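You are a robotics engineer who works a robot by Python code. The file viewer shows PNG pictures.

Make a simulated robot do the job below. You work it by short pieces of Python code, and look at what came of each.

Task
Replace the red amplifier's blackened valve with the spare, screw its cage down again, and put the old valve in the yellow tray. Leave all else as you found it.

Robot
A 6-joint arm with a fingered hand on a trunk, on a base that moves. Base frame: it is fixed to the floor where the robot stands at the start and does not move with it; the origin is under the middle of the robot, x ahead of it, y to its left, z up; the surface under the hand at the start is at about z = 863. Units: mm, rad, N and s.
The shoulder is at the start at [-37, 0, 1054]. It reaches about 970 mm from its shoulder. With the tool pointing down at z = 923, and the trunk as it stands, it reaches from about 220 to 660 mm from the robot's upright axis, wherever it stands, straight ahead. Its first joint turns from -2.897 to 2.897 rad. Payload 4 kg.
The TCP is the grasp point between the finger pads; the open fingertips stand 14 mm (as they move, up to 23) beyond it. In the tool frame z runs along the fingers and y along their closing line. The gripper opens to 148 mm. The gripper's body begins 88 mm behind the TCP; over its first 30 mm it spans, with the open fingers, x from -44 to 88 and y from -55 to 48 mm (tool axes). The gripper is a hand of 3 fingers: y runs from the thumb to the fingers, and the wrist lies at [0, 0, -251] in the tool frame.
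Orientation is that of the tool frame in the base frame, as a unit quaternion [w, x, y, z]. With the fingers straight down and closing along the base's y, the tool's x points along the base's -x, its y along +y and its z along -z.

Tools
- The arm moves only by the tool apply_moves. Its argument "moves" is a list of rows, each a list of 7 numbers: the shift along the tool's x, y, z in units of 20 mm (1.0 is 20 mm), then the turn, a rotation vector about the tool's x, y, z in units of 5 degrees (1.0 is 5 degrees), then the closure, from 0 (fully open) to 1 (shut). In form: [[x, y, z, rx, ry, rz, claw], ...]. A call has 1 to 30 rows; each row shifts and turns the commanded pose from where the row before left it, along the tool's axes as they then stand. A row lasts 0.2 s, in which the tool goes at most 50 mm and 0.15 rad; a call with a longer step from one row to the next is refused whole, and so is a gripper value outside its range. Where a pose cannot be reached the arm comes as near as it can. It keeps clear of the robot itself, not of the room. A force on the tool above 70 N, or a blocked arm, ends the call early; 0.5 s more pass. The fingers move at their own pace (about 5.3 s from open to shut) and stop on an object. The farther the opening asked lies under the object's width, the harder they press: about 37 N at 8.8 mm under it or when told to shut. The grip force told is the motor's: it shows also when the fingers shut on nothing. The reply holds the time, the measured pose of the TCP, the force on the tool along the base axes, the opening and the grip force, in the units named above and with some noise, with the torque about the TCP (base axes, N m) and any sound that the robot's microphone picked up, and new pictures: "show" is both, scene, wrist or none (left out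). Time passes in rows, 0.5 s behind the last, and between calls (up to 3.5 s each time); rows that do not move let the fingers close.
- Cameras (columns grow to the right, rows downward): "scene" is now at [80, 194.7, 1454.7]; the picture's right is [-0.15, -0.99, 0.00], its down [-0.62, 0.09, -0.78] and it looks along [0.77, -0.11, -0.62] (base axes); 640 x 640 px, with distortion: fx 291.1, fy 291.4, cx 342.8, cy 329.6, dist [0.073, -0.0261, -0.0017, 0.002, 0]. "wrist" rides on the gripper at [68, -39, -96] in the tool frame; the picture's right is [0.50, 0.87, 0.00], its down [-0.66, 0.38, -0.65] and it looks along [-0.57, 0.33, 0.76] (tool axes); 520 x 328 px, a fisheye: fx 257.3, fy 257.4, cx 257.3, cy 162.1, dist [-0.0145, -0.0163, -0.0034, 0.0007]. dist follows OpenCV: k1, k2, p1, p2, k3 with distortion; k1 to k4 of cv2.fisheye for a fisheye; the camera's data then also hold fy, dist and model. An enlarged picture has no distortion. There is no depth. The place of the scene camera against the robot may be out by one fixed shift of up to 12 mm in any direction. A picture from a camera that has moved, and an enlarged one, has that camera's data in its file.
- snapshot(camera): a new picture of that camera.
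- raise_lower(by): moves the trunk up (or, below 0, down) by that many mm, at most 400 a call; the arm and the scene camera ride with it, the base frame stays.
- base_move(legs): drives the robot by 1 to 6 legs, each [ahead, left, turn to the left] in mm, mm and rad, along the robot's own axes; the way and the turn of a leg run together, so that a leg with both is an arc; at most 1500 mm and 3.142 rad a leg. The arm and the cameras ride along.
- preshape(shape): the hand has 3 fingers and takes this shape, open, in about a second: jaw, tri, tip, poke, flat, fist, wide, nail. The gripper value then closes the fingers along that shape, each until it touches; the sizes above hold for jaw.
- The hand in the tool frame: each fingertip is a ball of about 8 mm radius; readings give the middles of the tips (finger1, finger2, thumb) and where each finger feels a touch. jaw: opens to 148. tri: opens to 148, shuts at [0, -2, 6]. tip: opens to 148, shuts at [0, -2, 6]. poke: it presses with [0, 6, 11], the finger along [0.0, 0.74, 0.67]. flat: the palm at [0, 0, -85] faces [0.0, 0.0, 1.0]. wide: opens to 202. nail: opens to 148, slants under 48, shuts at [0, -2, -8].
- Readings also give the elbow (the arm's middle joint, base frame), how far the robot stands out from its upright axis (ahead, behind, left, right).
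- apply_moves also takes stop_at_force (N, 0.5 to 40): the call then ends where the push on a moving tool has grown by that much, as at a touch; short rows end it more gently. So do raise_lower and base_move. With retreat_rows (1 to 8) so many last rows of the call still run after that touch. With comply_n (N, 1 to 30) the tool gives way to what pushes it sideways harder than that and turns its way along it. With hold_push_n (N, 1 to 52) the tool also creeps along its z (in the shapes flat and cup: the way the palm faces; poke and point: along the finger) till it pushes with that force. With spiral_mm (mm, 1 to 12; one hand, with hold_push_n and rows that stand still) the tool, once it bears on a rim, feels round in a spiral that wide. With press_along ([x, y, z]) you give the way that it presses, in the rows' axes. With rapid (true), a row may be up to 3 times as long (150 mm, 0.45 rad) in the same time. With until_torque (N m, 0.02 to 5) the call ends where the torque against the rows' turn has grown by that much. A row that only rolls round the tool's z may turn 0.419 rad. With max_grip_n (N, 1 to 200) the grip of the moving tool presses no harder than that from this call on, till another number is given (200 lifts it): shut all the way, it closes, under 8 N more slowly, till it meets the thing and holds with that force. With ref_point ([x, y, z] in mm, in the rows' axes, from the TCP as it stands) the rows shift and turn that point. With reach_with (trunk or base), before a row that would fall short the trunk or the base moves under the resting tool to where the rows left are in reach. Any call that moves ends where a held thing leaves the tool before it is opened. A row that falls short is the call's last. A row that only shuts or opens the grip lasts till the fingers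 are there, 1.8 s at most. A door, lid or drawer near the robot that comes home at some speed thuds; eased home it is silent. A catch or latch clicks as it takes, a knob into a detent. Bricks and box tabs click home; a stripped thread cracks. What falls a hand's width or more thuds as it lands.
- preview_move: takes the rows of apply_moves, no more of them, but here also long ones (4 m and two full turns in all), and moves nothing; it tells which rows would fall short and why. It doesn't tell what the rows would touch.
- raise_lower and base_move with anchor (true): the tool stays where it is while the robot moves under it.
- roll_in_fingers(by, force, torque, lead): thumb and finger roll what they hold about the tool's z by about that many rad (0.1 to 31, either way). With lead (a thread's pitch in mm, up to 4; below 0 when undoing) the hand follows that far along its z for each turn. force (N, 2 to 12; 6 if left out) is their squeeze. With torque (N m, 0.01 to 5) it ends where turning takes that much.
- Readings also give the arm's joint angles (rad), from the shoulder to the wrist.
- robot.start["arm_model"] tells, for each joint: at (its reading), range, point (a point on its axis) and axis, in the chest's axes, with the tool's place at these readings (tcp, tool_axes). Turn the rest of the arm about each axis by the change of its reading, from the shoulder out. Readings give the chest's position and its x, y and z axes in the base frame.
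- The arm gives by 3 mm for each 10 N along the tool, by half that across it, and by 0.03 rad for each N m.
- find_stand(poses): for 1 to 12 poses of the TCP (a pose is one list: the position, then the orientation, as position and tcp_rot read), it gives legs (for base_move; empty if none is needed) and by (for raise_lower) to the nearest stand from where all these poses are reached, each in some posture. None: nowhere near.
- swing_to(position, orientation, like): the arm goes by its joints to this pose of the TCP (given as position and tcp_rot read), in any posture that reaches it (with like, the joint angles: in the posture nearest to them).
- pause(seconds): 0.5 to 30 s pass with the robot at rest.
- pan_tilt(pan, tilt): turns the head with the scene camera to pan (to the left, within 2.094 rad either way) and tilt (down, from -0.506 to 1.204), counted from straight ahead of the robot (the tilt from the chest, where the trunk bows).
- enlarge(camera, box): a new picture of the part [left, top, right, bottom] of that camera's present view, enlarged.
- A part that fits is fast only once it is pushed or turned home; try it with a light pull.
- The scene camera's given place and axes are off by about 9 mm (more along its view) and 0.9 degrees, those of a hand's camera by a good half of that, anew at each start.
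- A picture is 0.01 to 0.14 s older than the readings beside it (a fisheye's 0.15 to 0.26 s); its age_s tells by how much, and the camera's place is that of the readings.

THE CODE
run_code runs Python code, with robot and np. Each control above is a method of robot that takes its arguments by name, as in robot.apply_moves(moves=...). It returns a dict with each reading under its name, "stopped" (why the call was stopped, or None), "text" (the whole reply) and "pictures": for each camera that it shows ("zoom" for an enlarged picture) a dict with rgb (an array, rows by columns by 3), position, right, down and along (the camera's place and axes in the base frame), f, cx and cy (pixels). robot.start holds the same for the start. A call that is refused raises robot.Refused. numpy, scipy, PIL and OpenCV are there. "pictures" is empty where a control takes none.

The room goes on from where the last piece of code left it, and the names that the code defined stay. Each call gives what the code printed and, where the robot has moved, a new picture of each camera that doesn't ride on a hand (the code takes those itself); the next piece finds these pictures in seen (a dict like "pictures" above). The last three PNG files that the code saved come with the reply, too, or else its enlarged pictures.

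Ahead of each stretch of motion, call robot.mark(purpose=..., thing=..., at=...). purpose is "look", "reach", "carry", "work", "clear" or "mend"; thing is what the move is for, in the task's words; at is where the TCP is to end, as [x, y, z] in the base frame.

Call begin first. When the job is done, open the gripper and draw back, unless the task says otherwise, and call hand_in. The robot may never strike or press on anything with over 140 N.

Request:
begin()

```text
The code runs in /workdir/runs/start0.
clock: 0.0
position: [322.7, -125.3, 1109.5]
tcp_rot: [0.0, 0.0, 1.0, 0.0]
contact_force: [0.0, 0.7, -0.7]
ft_torque: [0.01, 0.01, 0.01]
finger_gap: 147.7
grip_force: 0.1
shape: jaw
fingertips: [[70.8, 40.3, 5.6], [-71.6, 40.7, 5.8], [-0.4, -82.2, 6.2]]
joint angles: [0.394, -0.164, 0.0, 1.874, 0.072, 1.267, -1.981]
elbow: [5.9, 7.0, 1428.8]
trunk travel left (down, up): [-205.0, 112.0]
robot x, y, heading: [0.8, -1.4, 0.004]
stands out: [405.0, 308.0, 346.0, 260.0]
chest position: [-66.0, 1.0, 1058.2]
chest axes: [[0.9842, 0.0, -0.1769], [0.0, 1.0, 0.0], [0.1769, 0.0, 0.9842]]
head pan, tilt: [-0.147, 0.674]
at 0 s; pictures: scene
```

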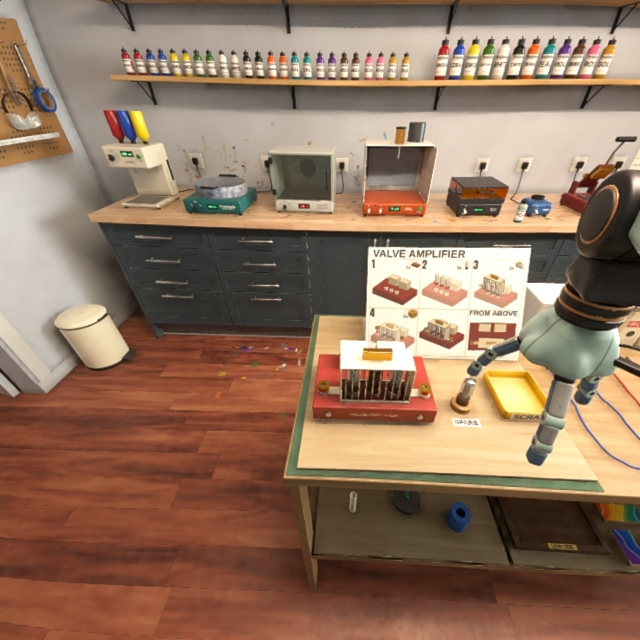

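```python
from PIL import Image
import json
print({k:v for k,v in robot.start.items() if k not in('pictures','text')})
def save(p,name): Image.fromarray(p['rgb']).save(name)
z1=robot.enlarge(camera='scene',box=[360,235,540,375]); print(z1['text']); 
print({k:v for k,v in z1['pictures']['zoom'].items() if k!='rgb'})
z2=robot.enlarge(camera='scene',box=[305,315,445,445])
z3=robot.enlarge(camera='scene',box=[435,340,565,450])
save(z1['pictures']['zoom'],'a.png');save(z2['pictures']['zoom'],'b.png');save(z3['pictures']['zoom'],'c.png')
```

```text
{'stopped': None, 'clock': 0.0, 'position': [322.7, -125.3, 1109.5], 'tcp_rot': [0.0, 0.0, 1.0, 0.0], 'contact_force': [0.0, 0.7, -0.7], 'ft_torque': [0.01, 0.01, 0.01], 'finger_gap': 147.7, 'grip_force': 0.1, 'shape': 'jaw', 'fingertips': [[70.8, 40.3, 5.6], [-71.6, 40.7, 5.8], [-0.4, -82.2, 6.2]], 'joint angles': [0.394, -0.164, 0.0, 1.874, 0.072, 1.267, -1.981], 'elbow': [5.9, 7.0, 1428.8], 'trunk travel left (down, up)': [-205.0, 112.0], 'robot x, y, heading': [0.8, -1.4, 0.004], 'stands out': [405.0, 308.0, 346.0, 260.0], 'chest position': [-66.0, 1.0, 1058.2], 'chest axes': [[0.9842, 0.0, -0.1769], [0.0, 1.0, 0.0], [0.1769, 0.0, 0.9842]], 'head pan, tilt': [-0.147, 0.674], 'arm_model': {'at': [0.39444, -0.16336, 0.0, 1.87379, 0.07138, 1.26728, -1.98095], 'range': [[-2.86234, 2.86234], [-1.46608, 2.05949], [0.0, 0.0], [0.03491, 2.56563], [-2.86234, 2.86234], [-2.00713, 2.00713], [-3.00197, 3.00197]], 'point': [[30.0, 0.0, -167.5], [30.0, 0.0, 0.0], [13.1, 7.0, 110.8], [8.4, 9.0, 375.6], [114.4, -35.1, 397.9], [329.3, -124.6, 365.1], [341.6, -124.6, 296.2]], 'axis': [[0.0, 0.0, -1.0], [0.3843, 0.9232, 0.0], [0.0, 0.0, 0.0], [0.3843, 0.9232, 0.0], [0.9142, -0.3805, -0.1392], [0.3925, 0.9171, 0.0706], [0.177, 0.0, -0.9842]], 'slides':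 [False, False, False, False, False, False, False], 'tcp': [373.6, -124.6, 118.4], 'tool_axes': [[-0.9842, 0.0, -0.177], [0.0, 1.0, 0.0], [0.177, 0.0, -0.9842]]}}
3.67 times; it has an f, cx and cy of its own
{'position': array([  80. ,  194.7, 1454.7]), 'right': array([-0.1454, -0.9894,  0.    ]), 'down': array([-0.6177,  0.0908, -0.7811]), 'along': array([ 0.7728, -0.1136, -0.6244]), 'f': 1069.0, 'cx': -62.6, 'cy': 408.6, 'age_s': 0.091}
at 0 s; pictures: a.png, b.png, c.png
```

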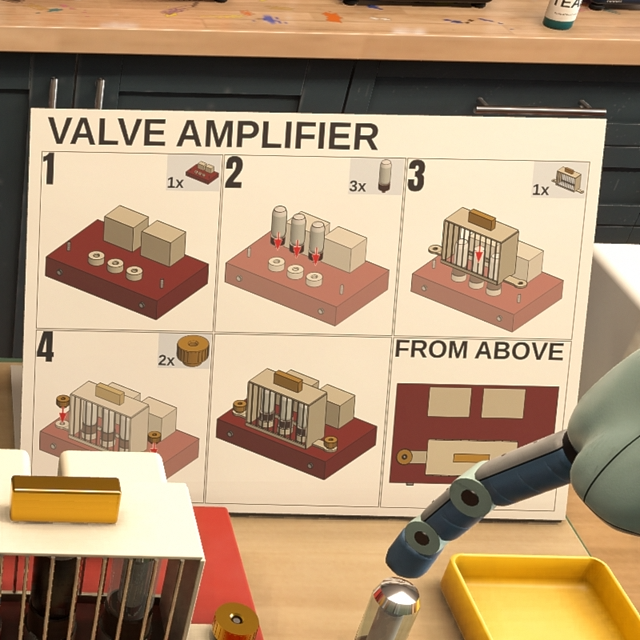

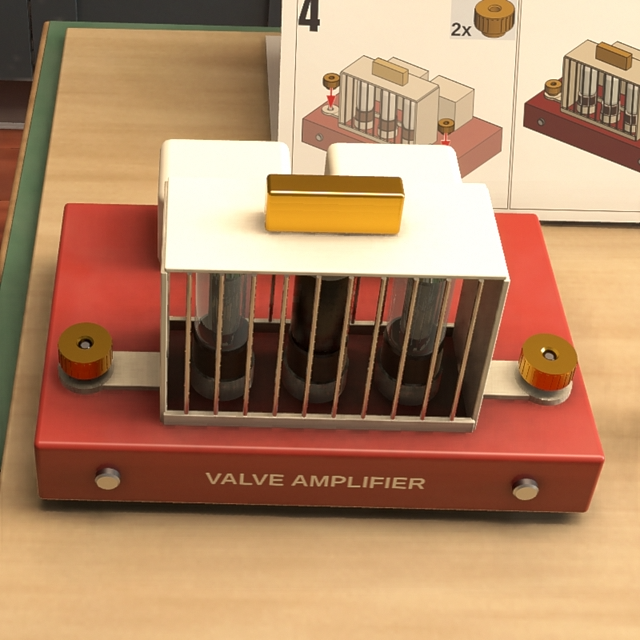

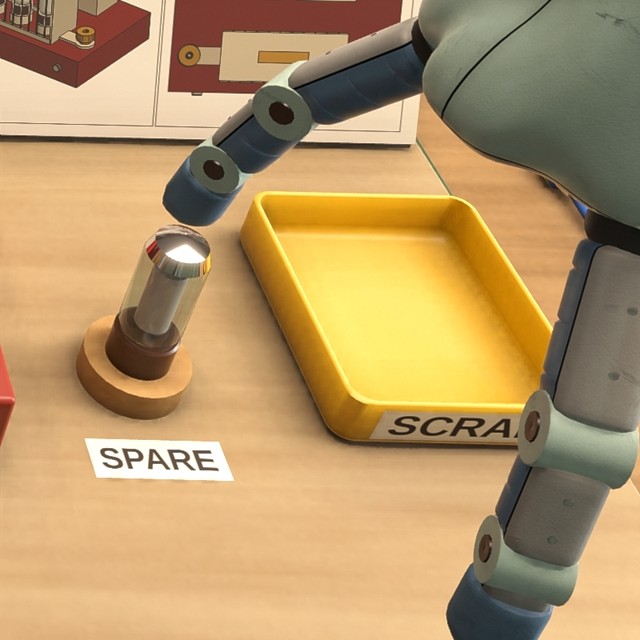

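```python
w=robot.snapshot(camera='wrist'); print(w['text'])
print({k:v for k,v in w['pictures']['wrist'].items() if k!='rgb'})
print({k:v for k,v in robot.start['pictures']['scene'].items() if k!='rgb'})
save(w['pictures']['wrist'],'a.png')
z4=robot.enlarge(camera='scene',box=[415,252,475,312])
z5=robot.enlarge(camera='scene',box=[500,250,640,480])
save(z4['pictures']['zoom'],'b.png');save(z5['pictures']['zoom'],'c.png')
```

```text
taken
{'position': array([ 253.4, -165. , 1205.9]), 'right': array([-4.982e-01,  8.671e-01, -1.000e-04]), 'down': array([0.6563, 0.3772, 0.6534]), 'along': array([ 0.5666,  0.3254, -0.757 ]), 'f': 257.3, 'cx': 257.3, 'cy': 162.1, 'fy': 257.4, 'dist': array([-0.0145, -0.0163, -0.0034,  0.0007]), 'model': 'fisheye', 'age_s': 0.243}
{'position': array([  80. ,  194.7, 1454.7]), 'right': array([-0.1454, -0.9894,  0.    ]), 'down': array([-0.6177,  0.0908, -0.7811]), 'along': array([ 0.7728, -0.1136, -0.6244]), 'f': 291.1, 'cx': 342.8, 'cy': 329.6, 'fy': 291.4, 'dist': array([ 0.073 , -0.0261, -0.0017,  0.002 ,  0.    ]), 'model': 'radial', 'age_s': 0.091}
at 0 s; pictures: a.png, b.png, c.png
```

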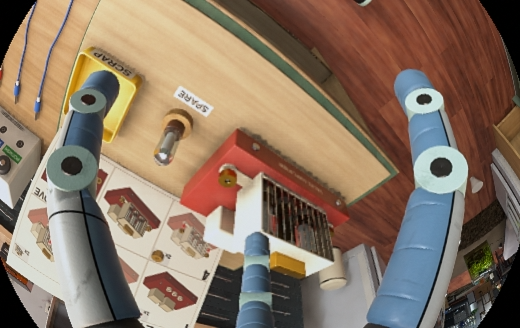

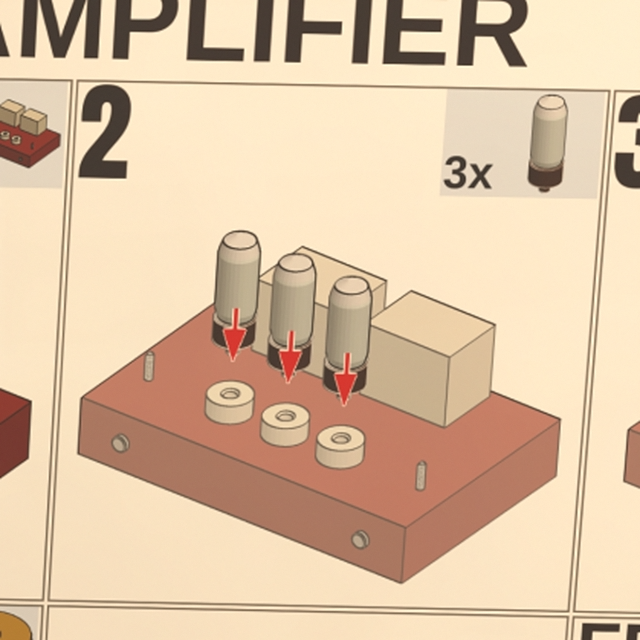

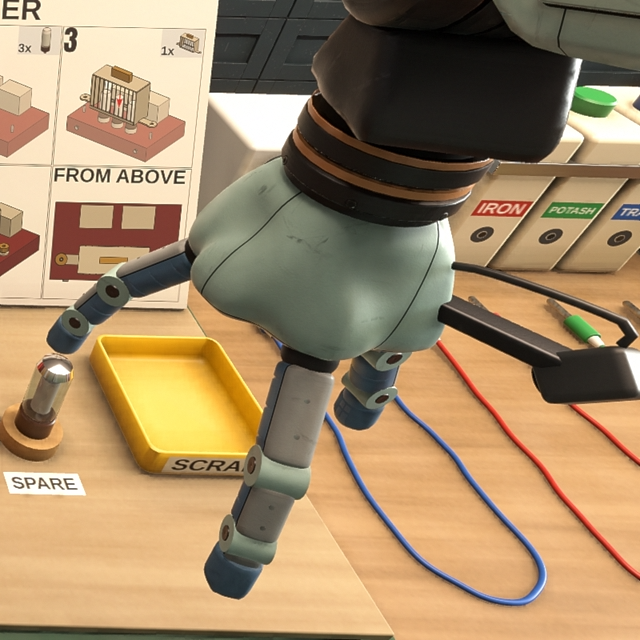

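```python
import cv2
from scipy.spatial.transform import Rotation as Rot
def ray(p,u,v):
    f=p['f'];fy=p.get('fy',f)
    K=np.array([[f,0,p['cx']],[0,fy,p['cy']],[0,0,1.]])
    pt=np.array([[[u,v]]],float)
    if p.get('model')=='fisheye': x,y=cv2.fisheye.undistortPoints(pt,K,np.array(p['dist'],float))[0,0]
    elif p.get('model')=='radial': x,y=cv2.undistortPoints(pt,K,np.array(p['dist'],float))[0,0]
    else: x,y=(u-p['cx'])/f,(v-p['cy'])/fy
    d=x*np.array(p['right'])+y*np.array(p['down'])+np.array(p['along'])
    return np.array(p['position'],float),d/np.linalg.norm(d)
def onz(p,u,v,z):
    o,d=ray(p,u,v); return o+d*(z-o[2])/d[2]
def proj(p,P):
    q=np.array(P,float)-p['position']; c=np.array([q@p['right'],q@p['down'],q@p['along']])
    f=p['f'];fy=p.get('fy',f)
    K=np.array([[f,0,p['cx']],[0,fy,p['cy']],[0,0,1.]])
    if p.get('model')=='fisheye': return cv2.fisheye.projectPoints(c.reshape(1,1,3),np.zeros(3),np.zeros(3),K,np.array(p['dist'],float))[0].ravel()
    d=np.array(p['dist'],float) if p.get('model')=='radial' else np.zeros(5)
    return cv2.projectPoints(c.reshape(1,1,3),np.zeros(3),np.zeros(3),K,d)[0].ravel()
def tri(obs):
    A=np.zeros((3,3));b=np.zeros(3);rs=[]
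    for p,u,v in obs:
        o,d=ray(p,u,v);M=np.eye(3)-np.outer(d,d);A+=M;b+=M@o;rs.append((o,M))
    X=np.linalg.solve(A,b)
    return X.round(1),[round(float(np.linalg.norm(M@(X-o))),1) for o,M in rs]
np.set_printoptions(suppress=True,precision=3)
w1=robot.enlarge(camera='wrist',box=[175,115,355,295])['pictures']['zoom']
w2=robot.enlarge(camera='wrist',box=[130,75,230,175])['pictures']['zoom']
save(w1,'a.png');save(w2,'b.png')
print(w1['rgb'].shape,w2['rgb'].shape)
s2=z2['pictures']['zoom'];s3=z3['pictures']['zoom']
for p in (w1,w2,s2,s3): print({k:v for k,v in p.items() if k!='rgb'})
```

```text
(520, 520, 3) (520, 520, 3)
{'position': array([ 253.4, -165. , 1205.9]), 'right': array([-0.498,  0.867, -0.   ]), 'down': array([0.656, 0.377, 0.653]), 'along': array([ 0.567,  0.325, -0.757]), 'f': 636.2, 'cx': 235.2, 'cy': 128.4, 'age_s': 0.243}
{'position': array([ 253.4, -165. , 1205.9]), 'right': array([-0.498,  0.867, -0.   ]), 'down': array([0.656, 0.377, 0.653]), 'along': array([ 0.567,  0.325, -0.757]), 'f': 1123.0, 'cx': 639.6, 'cy': 447.5, 'age_s': 0.243}
{'position': array([  80. ,  194.7, 1454.7]), 'right': array([-0.145, -0.989,  0.   ]), 'down': array([-0.618,  0.091, -0.781]), 'along': array([ 0.773, -0.114, -0.624]), 'f': 1341.4, 'cx': 173.9, 'cy': 90.2, 'age_s': 0.091}
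{'position': array([  80. ,  194.7, 1454.7]), 'right': array([-0.145, -0.989,  0.   ]), 'down': array([-0.618,  0.091, -0.781]), 'along': array([ 0.773, -0.114, -0.624]), 'f': 1503.4, 'cx': -467.5, 'cy': -12.4, 'age_s': 0.091}
at 0 s; pictures: a.png, b.png
```

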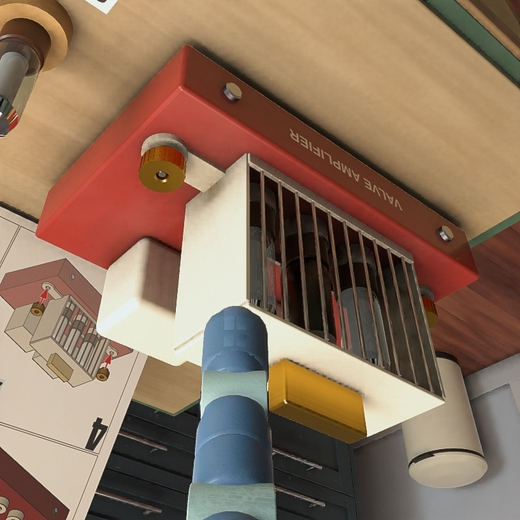

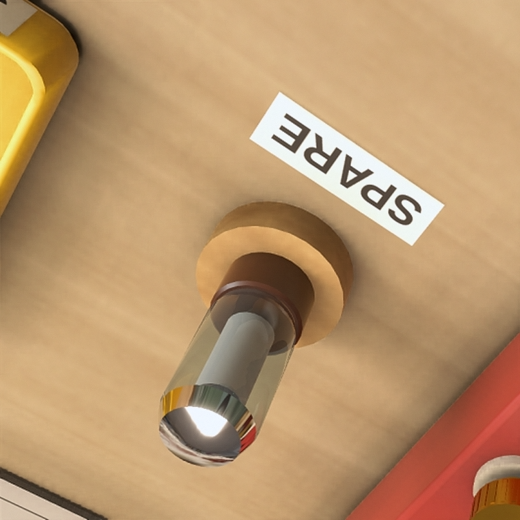

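```python
print(s2['rgb'].shape)
pts={'nutR':[(s2,549,354),(w1,162,175)],
'cageFR_top':[(s2,508,279),(w1,247,302)],
'cageFL_top':[(s2,163,270),(w1,444,401)],
'cageFR_bot':[(s2,476,431),(w1,248,153)],
'chassFR_top':[(s2,604,459),(w1,183,85)],
'chassFL_top':[(s2,35,445),(w1,479,277)],
'chassFR_bot':[(s2,586,512),(w1,187,45)],
'chassBR_top':[(s2,538,214),(w1,36,235)],
'knobR':[(s2,526,491),(w1,232,91)],
'knobL':[(s2,106,480),(w1,445,233)],
'handleFLtop':[(s2,266,193),(w1,366,436)],
'handleFRtop':[(s2,405,195),(w1,285,402)],
'lblTL':[(s3,85,438),(w2,412,245)],
'lblTR':[(s3,220,442),(w2,249,138)],
'lblBR':[(s3,234,481),(w2,279,92)],
'lblBL':[(s3,96,477),(w2,444,205)],
'sparetop':[(s3,180,243),(w2,203,440)],
}
for k,o in pts.items(): print(k,tri(o))
for k in ['lblTL','lblTR','lblBR','lblBL']:
    print(k,[onz(*o,863).round(1) for o in pts[k]])
```

```text
(640, 640, 3)
nutR (array([509.7, -64.5, 922.1]), [9.3, 9.3])
cageFR_top (array([ 484. ,  -19.7, 1012.6]), [9.8, 9.8])
cageFL_top (array([ 511. ,  135.4, 1014.4]), [10.1, 10.1])
cageFR_bot (array([483. , -18.6, 902.1]), [9.4, 9.4])
chassFR_top (array([460.1, -77.9, 896.7]), [8.5, 8.5])
chassFL_top (array([506.2, 202.6, 903. ]), [9.3, 9.3])
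chassFR_bot (array([461.3, -77.5, 850.6]), [9.0, 9.0])
chassBR_top (array([ 630.1, -108.6,  901.3]), [9.5, 9.5])
knobR (array([463.5, -42. , 874. ]), [9.4, 9.4])
knobL (array([498. , 168.8, 878.9]), [9.6, 9.6])
handleFLtop (array([ 528. ,   84.4, 1039.8]), [10.2, 10.2])
handleFRtop (array([ 515.9,   21.9, 1040.8]), [9.8, 9.8])
lblTL (array([ 474.1, -131. ,  838.1]), [8.7, 8.7])
lblTR (array([ 465.1, -196.5,  834. ]), [8.8, 8.8])
lblBR (array([ 445.2, -193.3,  831.6]), [8.6, 8.6])
lblBL (array([ 454. , -127.4,  836.3]), [8.6, 8.6])
sparetop (array([ 503.1, -167.9,  940.8]), [9.8, 9.8])
lblTL [array([ 448.3, -115.5,  863. ]), array([ 468.7, -133. ,  863. ])]
lblTR [array([ 437.3, -175.7,  863. ]), array([ 458. , -194.3,  863. ])]
lblBR [array([ 417.4, -171.8,  863. ]), array([ 438. , -190.8,  863. ])]
lblBL [array([ 428.3, -111.6,  863. ]), array([ 448.8, -129.5,  863. ])]
at 0 s; pictures: none, as the robot has not moved
```

```python
def Rq(q): return Rot.from_quat([q[1],q[2],q[3],q[0]]).as_matrix()
def qR(R):
    q=Rot.from_matrix(R).as_quat(); return [q[3],q[0],q[1],q[2]]
def tips(r): return np.array(r['position'])+np.array(r['fingertips'])@Rq(r['tcp_rot']).T
def overlay(p,Ps,name,rad=None,scale=1,col=(255,0,0)):
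    im=cv2.resize(p['rgb'].copy(),None,fx=scale,fy=scale,interpolation=cv2.INTER_CUBIC)
    for P in Ps:
        u=(proj(p,P)+0.5)*scale-0.5
        if np.abs(u).max()>1e4: continue
        cv2.drawMarker(im,(int(round(u[0])),int(round(u[1]))),col,cv2.MARKER_CROSS,10,1)
        if rad:
            d=np.array(P)-p['position'];d/=np.linalg.norm(d);a=np.cross(d,[0.3,0.1,1]);a/=np.linalg.norm(a);b=np.cross(d,a)
            c=np.array([(proj(p,P+rad*(np.cos(t)*a+np.sin(t)*b))+0.5)*scale-0.5 for t in np.linspace(0,6.283,40)])
            cv2.polylines(im,[c.round().astype(np.int32)],True,col,1)
    Image.fromarray(im).save(name)
r0=robot.start
s5=z5['pictures']['zoom']
overlay(s5,tips(r0),'a.png',8,1.5)
overlay(w['pictures']['wrist'],tips(r0),'b.png',8,2)
S0=robot.start['pictures']['scene']
for n,uv in dict(tabFL=(284,478),tabFR=(640,496),boardFL=(297,468),boardFR=(598,481),boardBL=(319,317),posterL=(365,357),posterR=(519,361)).items(): print(n,onz(S0,*uv,863))
```

```text
tabFL [366.517 269.878 863.   ]
tabFR [ 246.646 -381.166  863.   ]
boardFL [382.17  244.251 863.   ]
boardFR [ 280.903 -327.921  863.   ]
boardBL [892.813 157.985 863.   ]
posterL [676.705  41.714 863.   ]
posterR [ 600.327 -380.818  863.   ]
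at 0 s; pictures: a.png, b.png
```

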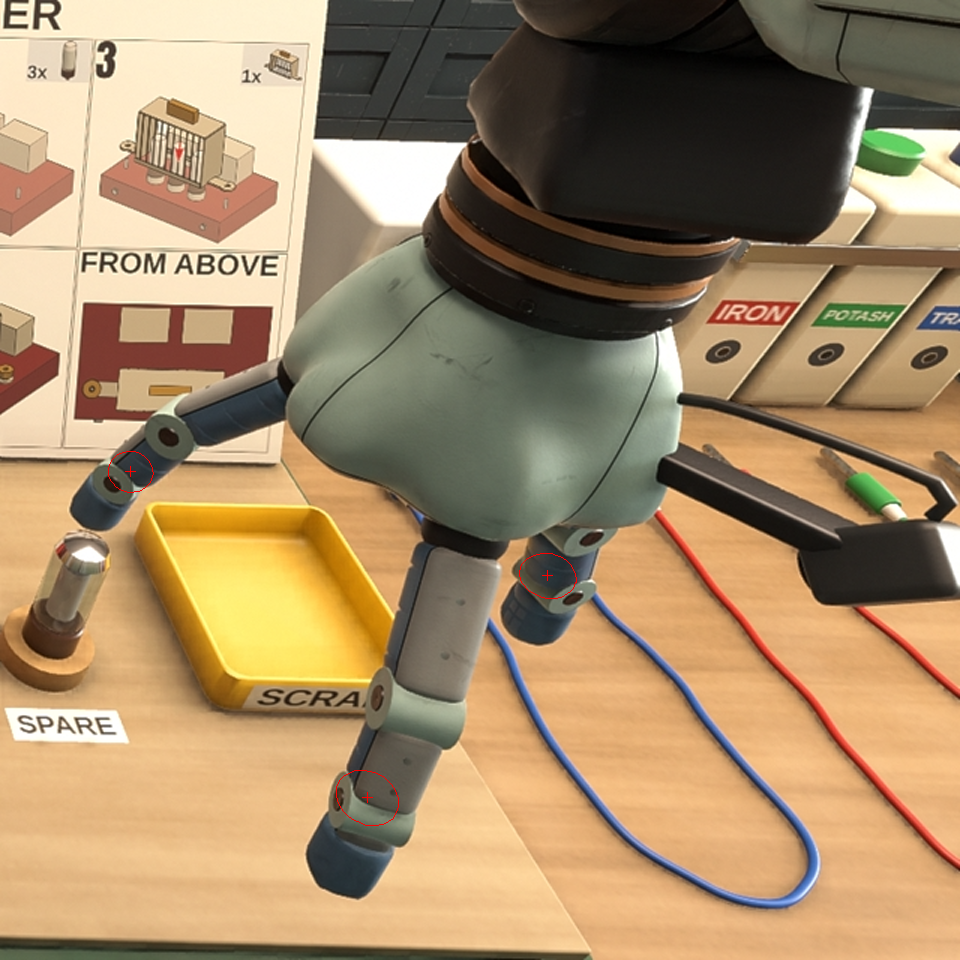

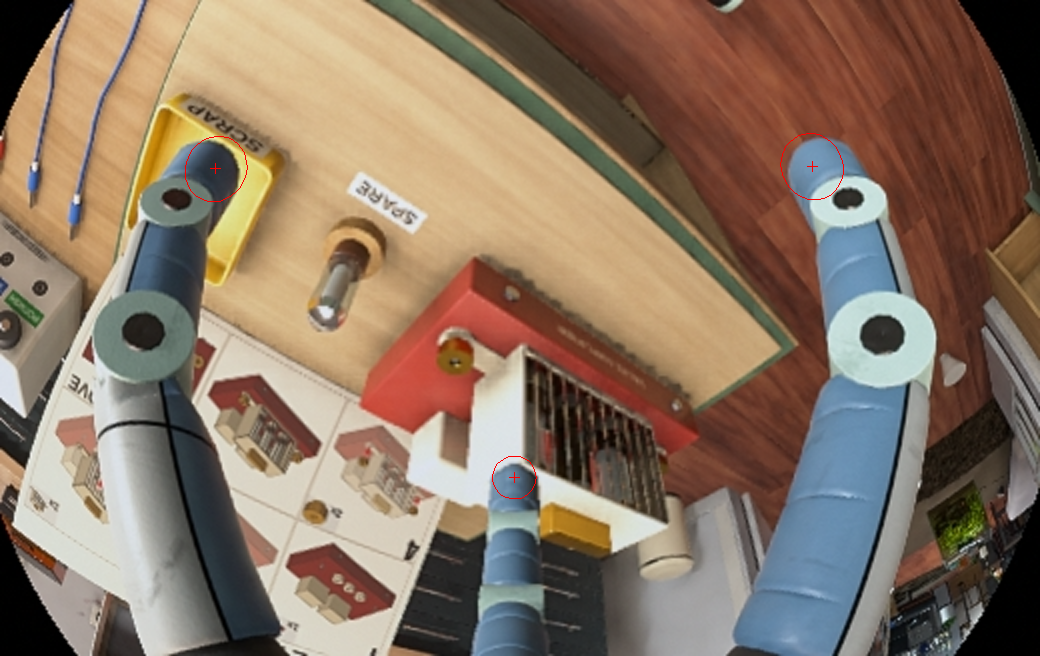

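```python
from scipy.optimize import least_squares
CAL={'s':np.zeros(6),'w':np.zeros(6)}
def camR(p):
    R=np.array([p['right'],p['down'],p['along']]).T; U,_,V=np.linalg.svd(R); return U@V
def cor(p,kind,c=None):
    c=CAL[kind] if c is None else c
    R=camR(p); R2=R@Rot.from_rotvec(c[3:]).as_matrix()
    q=dict(p); q['position']=np.array(p['position'])+R@c[:3]; q['right'],q['down'],q['along']=R2.T; return q
OBS=[] # (name or fixed point, kind, pic, u, v, sigma_px)
for k,o in pts.items():
    if k in('sparetop',): continue
    OBS.append((k,'s',*o[0],2)); OBS.append((k,'w',*o[1],1.5))
T=tips(r0); W0=w['pictures']['wrist']
for P,uv in zip(T,[(347,862),(97,505),(535,618)]): OBS.append((P,'s',s5,uv[0]/1.5,uv[1]/1.5,4))
for P,uv in zip(T,[(819,167),(513,485),(208,170)]): OBS.append((P,'w',W0,uv[0]/2-.25,uv[1]/2-.25,2))
ZP={k:(863,2) for k in ['lblTL','lblTR','lblBR','lblBL']}
SAMEZ=[('cageFR_top','cageFL_top'),('chassFR_top','chassFL_top'),('chassFR_top','chassBR_top'),('knobR','knobL'),('lblTL','lblTR'),('lblTL','lblBL'),('lblTL','lblBR')]
SAMEXY=[('cageFR_top','cageFR_bot'),('chassFR_top','chassFR_bot')]
def BA(verbose=True):
    names=sorted({o[0] for o in OBS if isinstance(o[0],str)})
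    X0=[tri([(cor(o[2],o[1]),o[3],o[4]) for o in OBS if isinstance(o[0],str) and o[0]==n])[0] for n in names]
    pre=[]
    for n,k,p,u,v,s in OBS:
        R=camR(p);o,d=ray(p,u,v);pre.append((R,o,R.T@d,p['f']/s))
    def res(x):
        c={'s':x[:6],'w':x[6:12]};X=dict(zip(names,x[12:].reshape(-1,3)));out=[]
        RR={k:Rot.from_rotvec(c[k][3:]).as_matrix() for k in c}
        for (n,k,p,u,v,s),(R,o,dc,wt) in zip(OBS,pre):
            P=X[n] if isinstance(n,str) else n
            q=(R@RR[k]).T@(P-o-R@c[k][:3]);q/=np.linalg.norm(q)
            out+=list((q-dc)*wt)
        out+=list(c['s'][:3]/10)+list(c['s'][3:]/0.01)+list(c['w'][:3]/3.5)+list(c['w'][3:]/0.006)
        for n,(z,s) in ZP.items(): out.append((X[n][2]-z)/s)
        for a,b in SAMEZ: out.append((X[a][2]-X[b][2])/0.7)
        for a,b in SAMEXY: out+=list((X[a][:2]-X[b][:2])/0.8)
        return np.array(out)
    sol=least_squares(res,np.r_[CAL['s'],CAL['w'],np.ravel(X0)],loss='soft_l1',x_scale=np.r_[[1]*3,[.002]*3,[1]*3,[.002]*3,[1]*(3*len(names))])
    CAL['s']=sol.x[:6];CAL['w']=sol.x[6:12];X=dict(zip(names,sol.x[12:].reshape(-1,3)))
    cov=np.linalg.pinv(sol.jac.T@sol.jac);sd=np.sqrt(np.diag(cov))
    if verbose:
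        print('cost',sol.cost,CAL,sd[:12])
        rr=res(sol.x)[:3*len(OBS)].reshape(-1,3)
        for i,n in enumerate(names): print(n,X[n].round(1),sd[12+3*i:15+3*i].round(1),[round(float(np.linalg.norm(rr[j])),1) for j,o in enumerate(OBS) if isinstance(o[0],str) and o[0]==n])
        print('fixed',[round(float(np.linalg.norm(rr[j])),1) for j,o in enumerate(OBS) if not isinstance(o[0],str)])
    return X
X=BA()
cs2=cor(s2,'s')
print('nutL',onz(cs2,85,343,X['nutR'][2]),'dia',np.linalg.norm(onz(cs2,58,343,X['nutR'][2])-onz(cs2,111,343,X['nutR'][2])))
print(tri([(cor(s3,'s'),180,243),(cor(w2,'w'),203,440)]))
for n,uv in dict(tabFL=(284,478),tabFR=(640,496),boardFL=(297,468),boardFR=(598,481),boardBL=(319,317),posterL=(365,357),posterR=(519,361)).items(): print(n,onz(cor(S0,'s'),*uv,863))
```

```text
cost 6.061973545021857 {'s': array([ 16.448, -11.   ,  12.831,   0.006,  -0.002,   0.002]), 'w': array([ 0.765, -1.113,  3.098,  0.002, -0.004, -0.002])} [5.087 3.514 5.016 0.006 0.006 0.005 1.126 0.922 1.065 0.005 0.006 0.004]
cageFL_top [ 507.8  121.1 1024.5] [2.9 3.1 1.7] [0.2, 0.2]
cageFR_bot [479.4 -27.9 919.2] [2.3 1.8 2.5] [0.4, 0.8]
cageFR_top [ 479.8  -28.1 1024.6] [2.3 1.8 1.6] [0.2, 0.7]
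chassBR_top [ 622.7 -113.6  916.6] [3.8 2.2 2.1] [0.4, 0.5]
chassFL_top [503.8 185.4 916.8] [3.  3.6 2.1] [0.4, 0.4]
chassFR_bot [455.4 -83.8 874.7] [2.1 1.6 2.5] [0.3, 0.3]
chassFR_top [455.3 -83.9 916.7] [2.1 1.6 2. ] [0.6, 0.5]
handleFLtop [ 524.3   72.4 1049.1] [3.  2.7 1.9] [0.2, 0.2]
handleFRtop [ 512.3   12.2 1050.4] [2.8 2.2 1.7] [0.1, 0.1]
knobL [495.1 152.3 894.7] [3.  3.4 2.3] [0.1, 0.1]
knobR [458.9 -50.1 894.7] [2.3 1.8 2.3] [0.4, 0.4]
lblBL [ 447.6 -130.5  863.1] [1.9 1.6 1.1] [0.0, 0.0]
lblBR [ 437.  -191.1  863. ] [1.9 1.6 1.1] [0.4, 0.2]
lblTL [ 467.4 -134.   863.1] [2.  1.6 1. ] [0.4, 0.2]
lblTR [ 456.8 -194.7  863.1] [2.  1.6 1.1] [0.2, 0.1]
nutR [504.1 -71.2 938.9] [2.7 1.7 2.3] [0.3, 0.2]
fixed [0.5, 1.4, 0.2, 0.3, 0.3, 0.1]
nutL [545.561 156.056 938.907] dia 26.58705401535865
(array([ 497.6, -169.7,  957.1]), [0.4, 0.4])
tabFL [385.657 252.458 863.   ]
tabFR [ 264.798 -399.544  863.   ]
boardFL [401.407 226.73  863.   ]
boardFR [ 299.195 -346.501  863.   ]
boardBL [918.439 139.949 863.   ]
posterL [698.736  22.969 863.   ]
posterR [ 620.822 -401.292  863.   ]
at 0 s; pictures: none, as the robot has not moved
```

```python
R0=Rq([0,0,1,0])
def Ry(yaw): return Rot.from_euler('z',yaw,degrees=True).as_matrix()@R0
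def yaw_of(r):
    M=Rq(r['tcp_rot'])@R0.T; return np.degrees(Rot.from_matrix(M).as_euler('ZYX'))
ST={'r':r0,'claw':0.0}
def rows_for(poses,claws,start=None):
    r=ST['r']; P,R=(np.array(r['position'],float),Rq(r['tcp_rot'])) if start is None else start
    rows=[]
    for (P2,R2),c in zip(poses,claws):
        rows.append([*(R.T@(P2-P)/20),*(np.degrees(Rot.from_matrix(R.T@R2).as_rotvec())/5),float(c)]);P,R=P2,R2
    return [[float(x) for x in row] for row in rows]
def plan(wps,yaw=None,claw=None,step=25,n=None,blend=25,R1=None,turn=(0,1),clawspan=(0,0),start=None):
    r=ST['r']; P0,Ra=(np.array(r['position'],float),Rq(r['tcp_rot'])) if start is None else start
    W=[P0]+[np.array(p,float) for p in wps]
    path=[W[0]]
    for i in range(1,len(W)-1):
        d1=W[i]-W[i-1];d2=W[i+1]-W[i];l1=np.linalg.norm(d1);l2=np.linalg.norm(d2)
        A=W[i]-d1/l1*min(blend,l1/2);B=W[i]+d2/l2*min(blend,l2/2)
        path+=[(1-t)**2*A+2*t*(1-t)*W[i]+t*t*B for t in np.linspace(0,1,9)]
    path.append(W[-1]);path=np.array(path)
    s=np.r_[0,np.cumsum(np.linalg.norm(np.diff(path,axis=0),axis=1)+1e-9)]
    Rb=R1 if R1 is not None else (Ra if yaw is None else Ry(yaw))
    rv=Rot.from_matrix(Ra.T@Rb).as_rotvec()
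    if n is None: n=int(min(30,max(2,np.ceil(1.3*s[-1]/step),np.ceil(1.3*np.linalg.norm(rv)/0.13/(turn[1]-turn[0])))))
    t=np.arange(1,n+1)/n; e=0.5*t+0.5*(1-np.cos(np.pi*t))/2
    c0=ST['claw'];c1=c0 if claw is None else claw
    poses=[(np.array([np.interp(x*s[-1],s,path[:,k]) for k in range(3)]),Ra@Rot.from_rotvec(rv*np.clip((x-turn[0])/(turn[1]-turn[0]),0,1)).as_matrix()) for x in e]
    cl=[c0+(c1-c0)*np.clip((x-clawspan[0])/max(1e-6,clawspan[1]-clawspan[0]),0,1) for x in t]
    return rows_for(poses,cl,(P0,Ra))
def rep(r,full=False):
    ST['r']=r
    if full: print(r['text']); return r
    skip=('pictures','text','joint angles','elbow','trunk travel left (down, up)','robot x, y, heading','stands out','chest position','chest axes','head pan, tilt','tcp_rot','shape')
    print({k:v for k,v in r.items() if k not in skip},'ypr',yaw_of(r).round(2)); return r
def run(rows,**kw):
    r=robot.apply_moves(moves=rows,**kw); ST['claw']=rows[-1][6]; return rep(r)
def cl(gap): return float(np.clip(1-gap/148,0,1))
P_=[([504,-71,938],-10.3),([546,156,938],-70.3),([525,42,1040],-40.3),([525,42,1160],-40.3),([410,40,985],-40.3),([498,-170,945],-40.3),([510,-290,900],-40.3),([400,-160,880],-10.3)]
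print(robot.find_stand(poses=[list(map(float,p+qR(Ry(y)))) for p,y in P_]))
rows=plan([[504,-73,1050]],-10.3,cl(48),n=15)
print(robot.preview_move(moves=rows)['text'])
print(robot.preview_move(moves=rows_for([(np.array(p,float),Ry(y)) for p,y in P_],[0.5]*8))['text'])
```

```text
{'stopped': None, 'text': 'legs: [[75.0, 0.0, 0.0]]\nby: 100.0', 'legs': [[75.0, 0.0, 0.0]], 'by': 100.0, 'pictures': {}}
every row is in reach
fingertips at the last pose, as now bent (base frame): [[441.0, -19.0, 1044.0], [581.0, -45.0, 1044.0], [489.0, -153.0, 1044.0]]
every row is in reach
fingertips at the last pose, as now bent (base frame): [[337.0, -106.0, 874.0], [477.0, -131.0, 874.0], [385.0, -240.0, 874.0]]
at 0 s; pictures: scene
```

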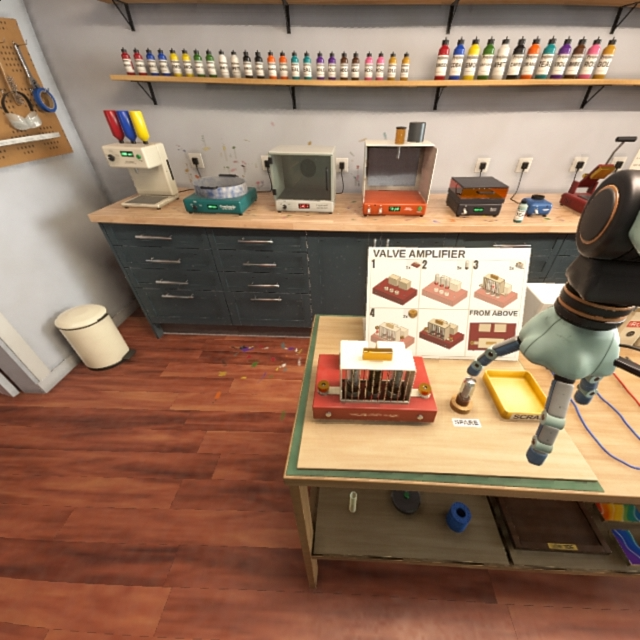

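```python
for p,y in P_+[([525,42,1180],-40.3),([525,42,1200],-40.3),([525,42,1230],-40.3),([546,156,1090],-70.3),([546,156,1130],-70.3),([570,165,938],-70.3)]:
    t=robot.preview_move(moves=rows_for([(np.array(p,float),Ry(y))],[0.5]))['text'].split('\n')[0]
    f=robot.find_stand(poses=[list(map(float,p+qR(Ry(y))))])
    print(p,y,t,f['legs'],f['by'])
```

```text
[504, -71, 938] -10.3 every row is in reach [] 0.0
[546, 156, 938] -70.3 every row is in reach [] 100.0
[525, 42, 1040] -40.3 every row is in reach [] 100.0
[525, 42, 1160] -40.3 every row is in reach [[75.0, 0.0, 0.0]] 100.0
[410, 40, 985] -40.3 every row is in reach [] 0.0
[498, -170, 945] -40.3 every row is in reach [] 0.0
[510, -290, 900] -40.3 every row is in reach [[75.0, 0.0, 0.0]] 0.0
[400, -160, 880] -10.3 every row is in reach [] 0.0
[525, 42, 1180] -40.3 every row is in reach [[75.0, 0.0, 0.0]] 100.0
[525, 42, 1200] -40.3 every row is in reach [[75.0, 0.0, 0.0]] 100.0
[525, 42, 1230] -40.3 every row is in reach [[75.0, 0.0, 0.0]] 100.0
[546, 156, 1090] -70.3 every row is in reach [[75.0, 0.0, 0.0]] 100.0
[546, 156, 1130] -70.3 every row is in reach [[75.0, 0.0, 0.0]] 100.0
[570, 165, 938] -70.3 every row is in reach [[75.0, 0.0, 0.0]] 0.0
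at 0 s; pictures: scene
```

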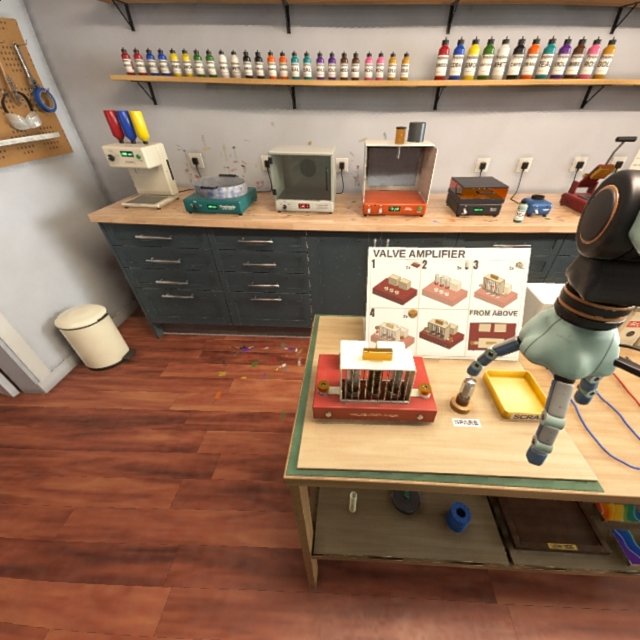

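```python
robot.mark(purpose='reach',thing="the cage's right thumb nut",at=[504,-71,938])
rep(robot.preshape(shape='tip'))
r1=run(plan([[504,-73,1045]],-10.3,cl(44),n=16),show='both')
print(r1['text'])
W1=r1['pictures']['wrist'];S1=r1['pictures']['scene']
overlay(cor(W1,'w'),list(tips(r1))+[X['nutR']],'a.png',8,2)
s6=robot.enlarge(camera='scene',box=[340,200,560,440])['pictures']['zoom']
overlay(cor(s6,'s'),tips(r1),'b.png',8,1.5)
```

```text
{'stopped': None, 'clock': 0.9, 'position': [322.7, -125.2, 1109.5], 'contact_force': [0.2, 0.1, 0.5], 'ft_torque': [-0.01, 0.0, -0.02], 'finger_gap': 147.7, 'grip_force': 0.0, 'fingertips': [[70.8, 40.3, 5.6], [-71.6, 40.7, 5.8], [-0.4, -82.2, 6.2]]} ypr [0. 0. 0.]
{'stopped': None, 'clock': 4.6, 'position': [504.0, -70.1, 1046.1], 'contact_force': [0.1, 0.2, -1.1], 'ft_torque': [-0.01, 0.0, -0.03], 'finger_gap': 43.7, 'grip_force': 0.0, 'fingertips': [[25.3, 15.1, 5.5], [-26.4, 14.8, 5.6], [0.6, -30.0, 5.9]], "joints allow a turn about the tool's z of": [4.538, -1.396]} ypr [-10.1   -0.12  -0.1 ]
clock: 4.6
position: [504.0, -70.1, 1046.1]
tcp_rot: [0.001, 0.088, 0.996, -0.001]
contact_force: [0.1, 0.2, -1.1]
ft_torque: [-0.01, 0.0, -0.03]
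finger_gap: 43.7
grip_force: 0.0
shape: tip
fingertips: [[25.3, 15.1, 5.5], [-26.4, 14.8, 5.6], [0.6, -30.0, 5.9]]
joint angles: [0.145, 0.298, 0.0, 1.415, 0.024, 1.251, -1.545]
elbow: [168.2, -22.6, 1367.6]
joints allow a turn about the tool's z of: [4.538, -1.396]
trunk travel left (down, up): [-205.0, 112.0]
robot x, y, heading: [0.8, -1.4, 0.004]
stands out: [571.0, 308.0, 346.0, 260.0]
chest position: [-66.1, 1.0, 1058.2]
chest axes: [[0.9842, 0.0, -0.1768], [0.0, 1.0, 0.0], [0.1768, 0.0, 0.9842]]
head pan, tilt: [-0.147, 0.674]
at 5 s; pictures: scene, a.png, b.png
```

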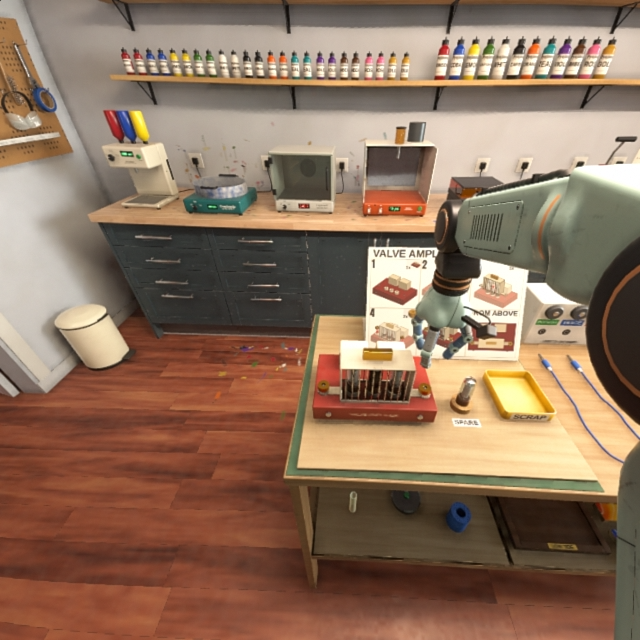

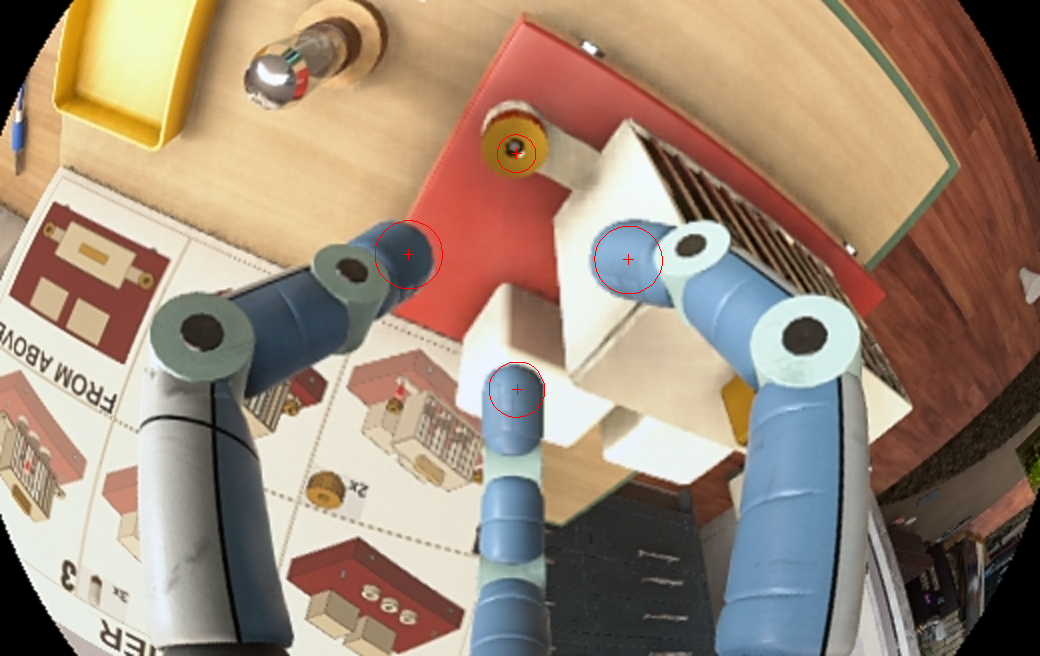

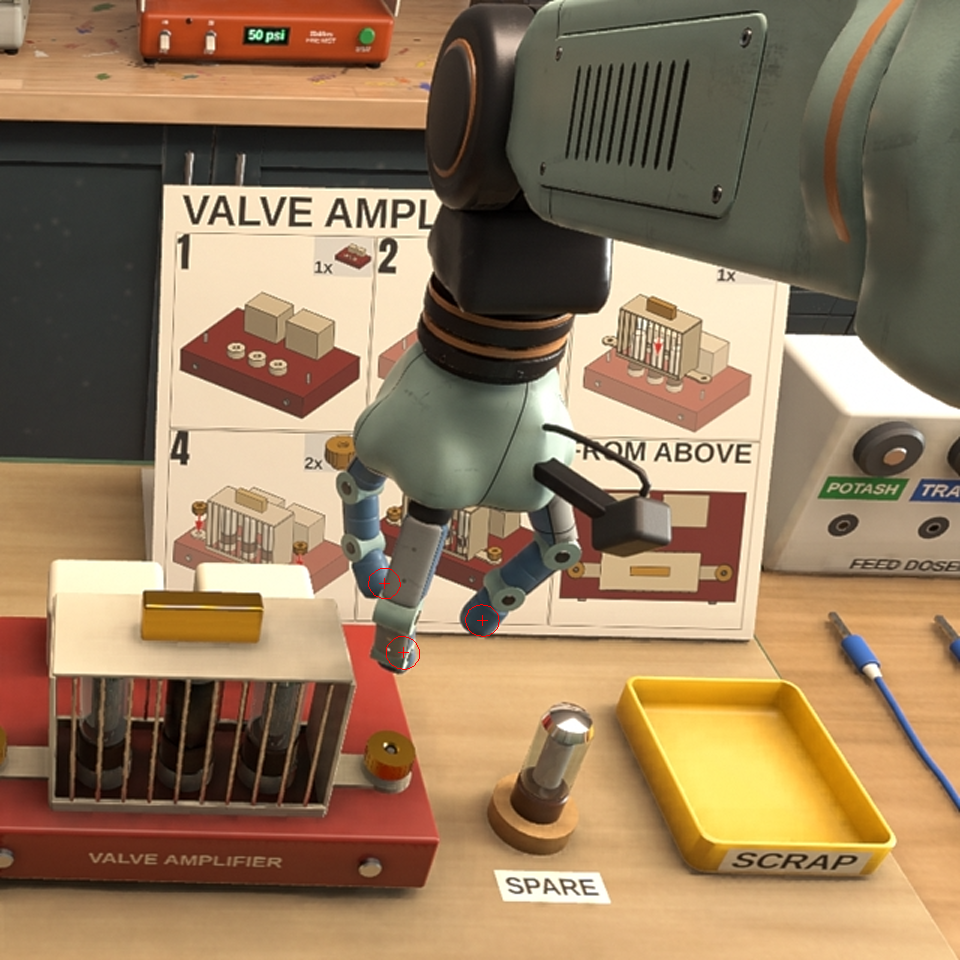

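```python
def totool(r,P): return (np.array(P)-r['position'])@Rq(r['tcp_rot'])
for n,a,b in [('thumb mid',(203,332),(563,555)),('thumb dist',(351,270),(509,599))]:
    P,e=tri([(cor(W1,'w'),a[0]/2,a[1]/2),(cor(s6,'s'),b[0]/1.5,b[1]/1.5)]);print(n,totool(r1,P),e)
w3=robot.enlarge(camera='wrist',box=[205,0,345,140])['pictures']['zoom']
w4=robot.enlarge(camera='wrist',box=[215,110,475,270])['pictures']['zoom']
w5=robot.enlarge(camera='wrist',box=[110,0,210,80])['pictures']['zoom']
print(w3['position'],W1['position'])
overlay(cor(w3,'w'),list(X.values()),'a.png',None,2)
overlay(cor(w4,'w'),list(X.values()),'b.png',None,2)
overlay(cor(w5,'w'),[[497.6,-169.7,957.1]],'c.png',None,1)
```

```text
thumb mid [ -3.21  -61.568 -35.581] [0.4, 0.4]
thumb dist [  0.682 -40.567  -8.528] [0.2, 0.2]
[ 428.3  -98.3 1143.2] [ 428.3  -98.3 1143.2]
at 5 s; pictures: a.png, b.png, c.png
```

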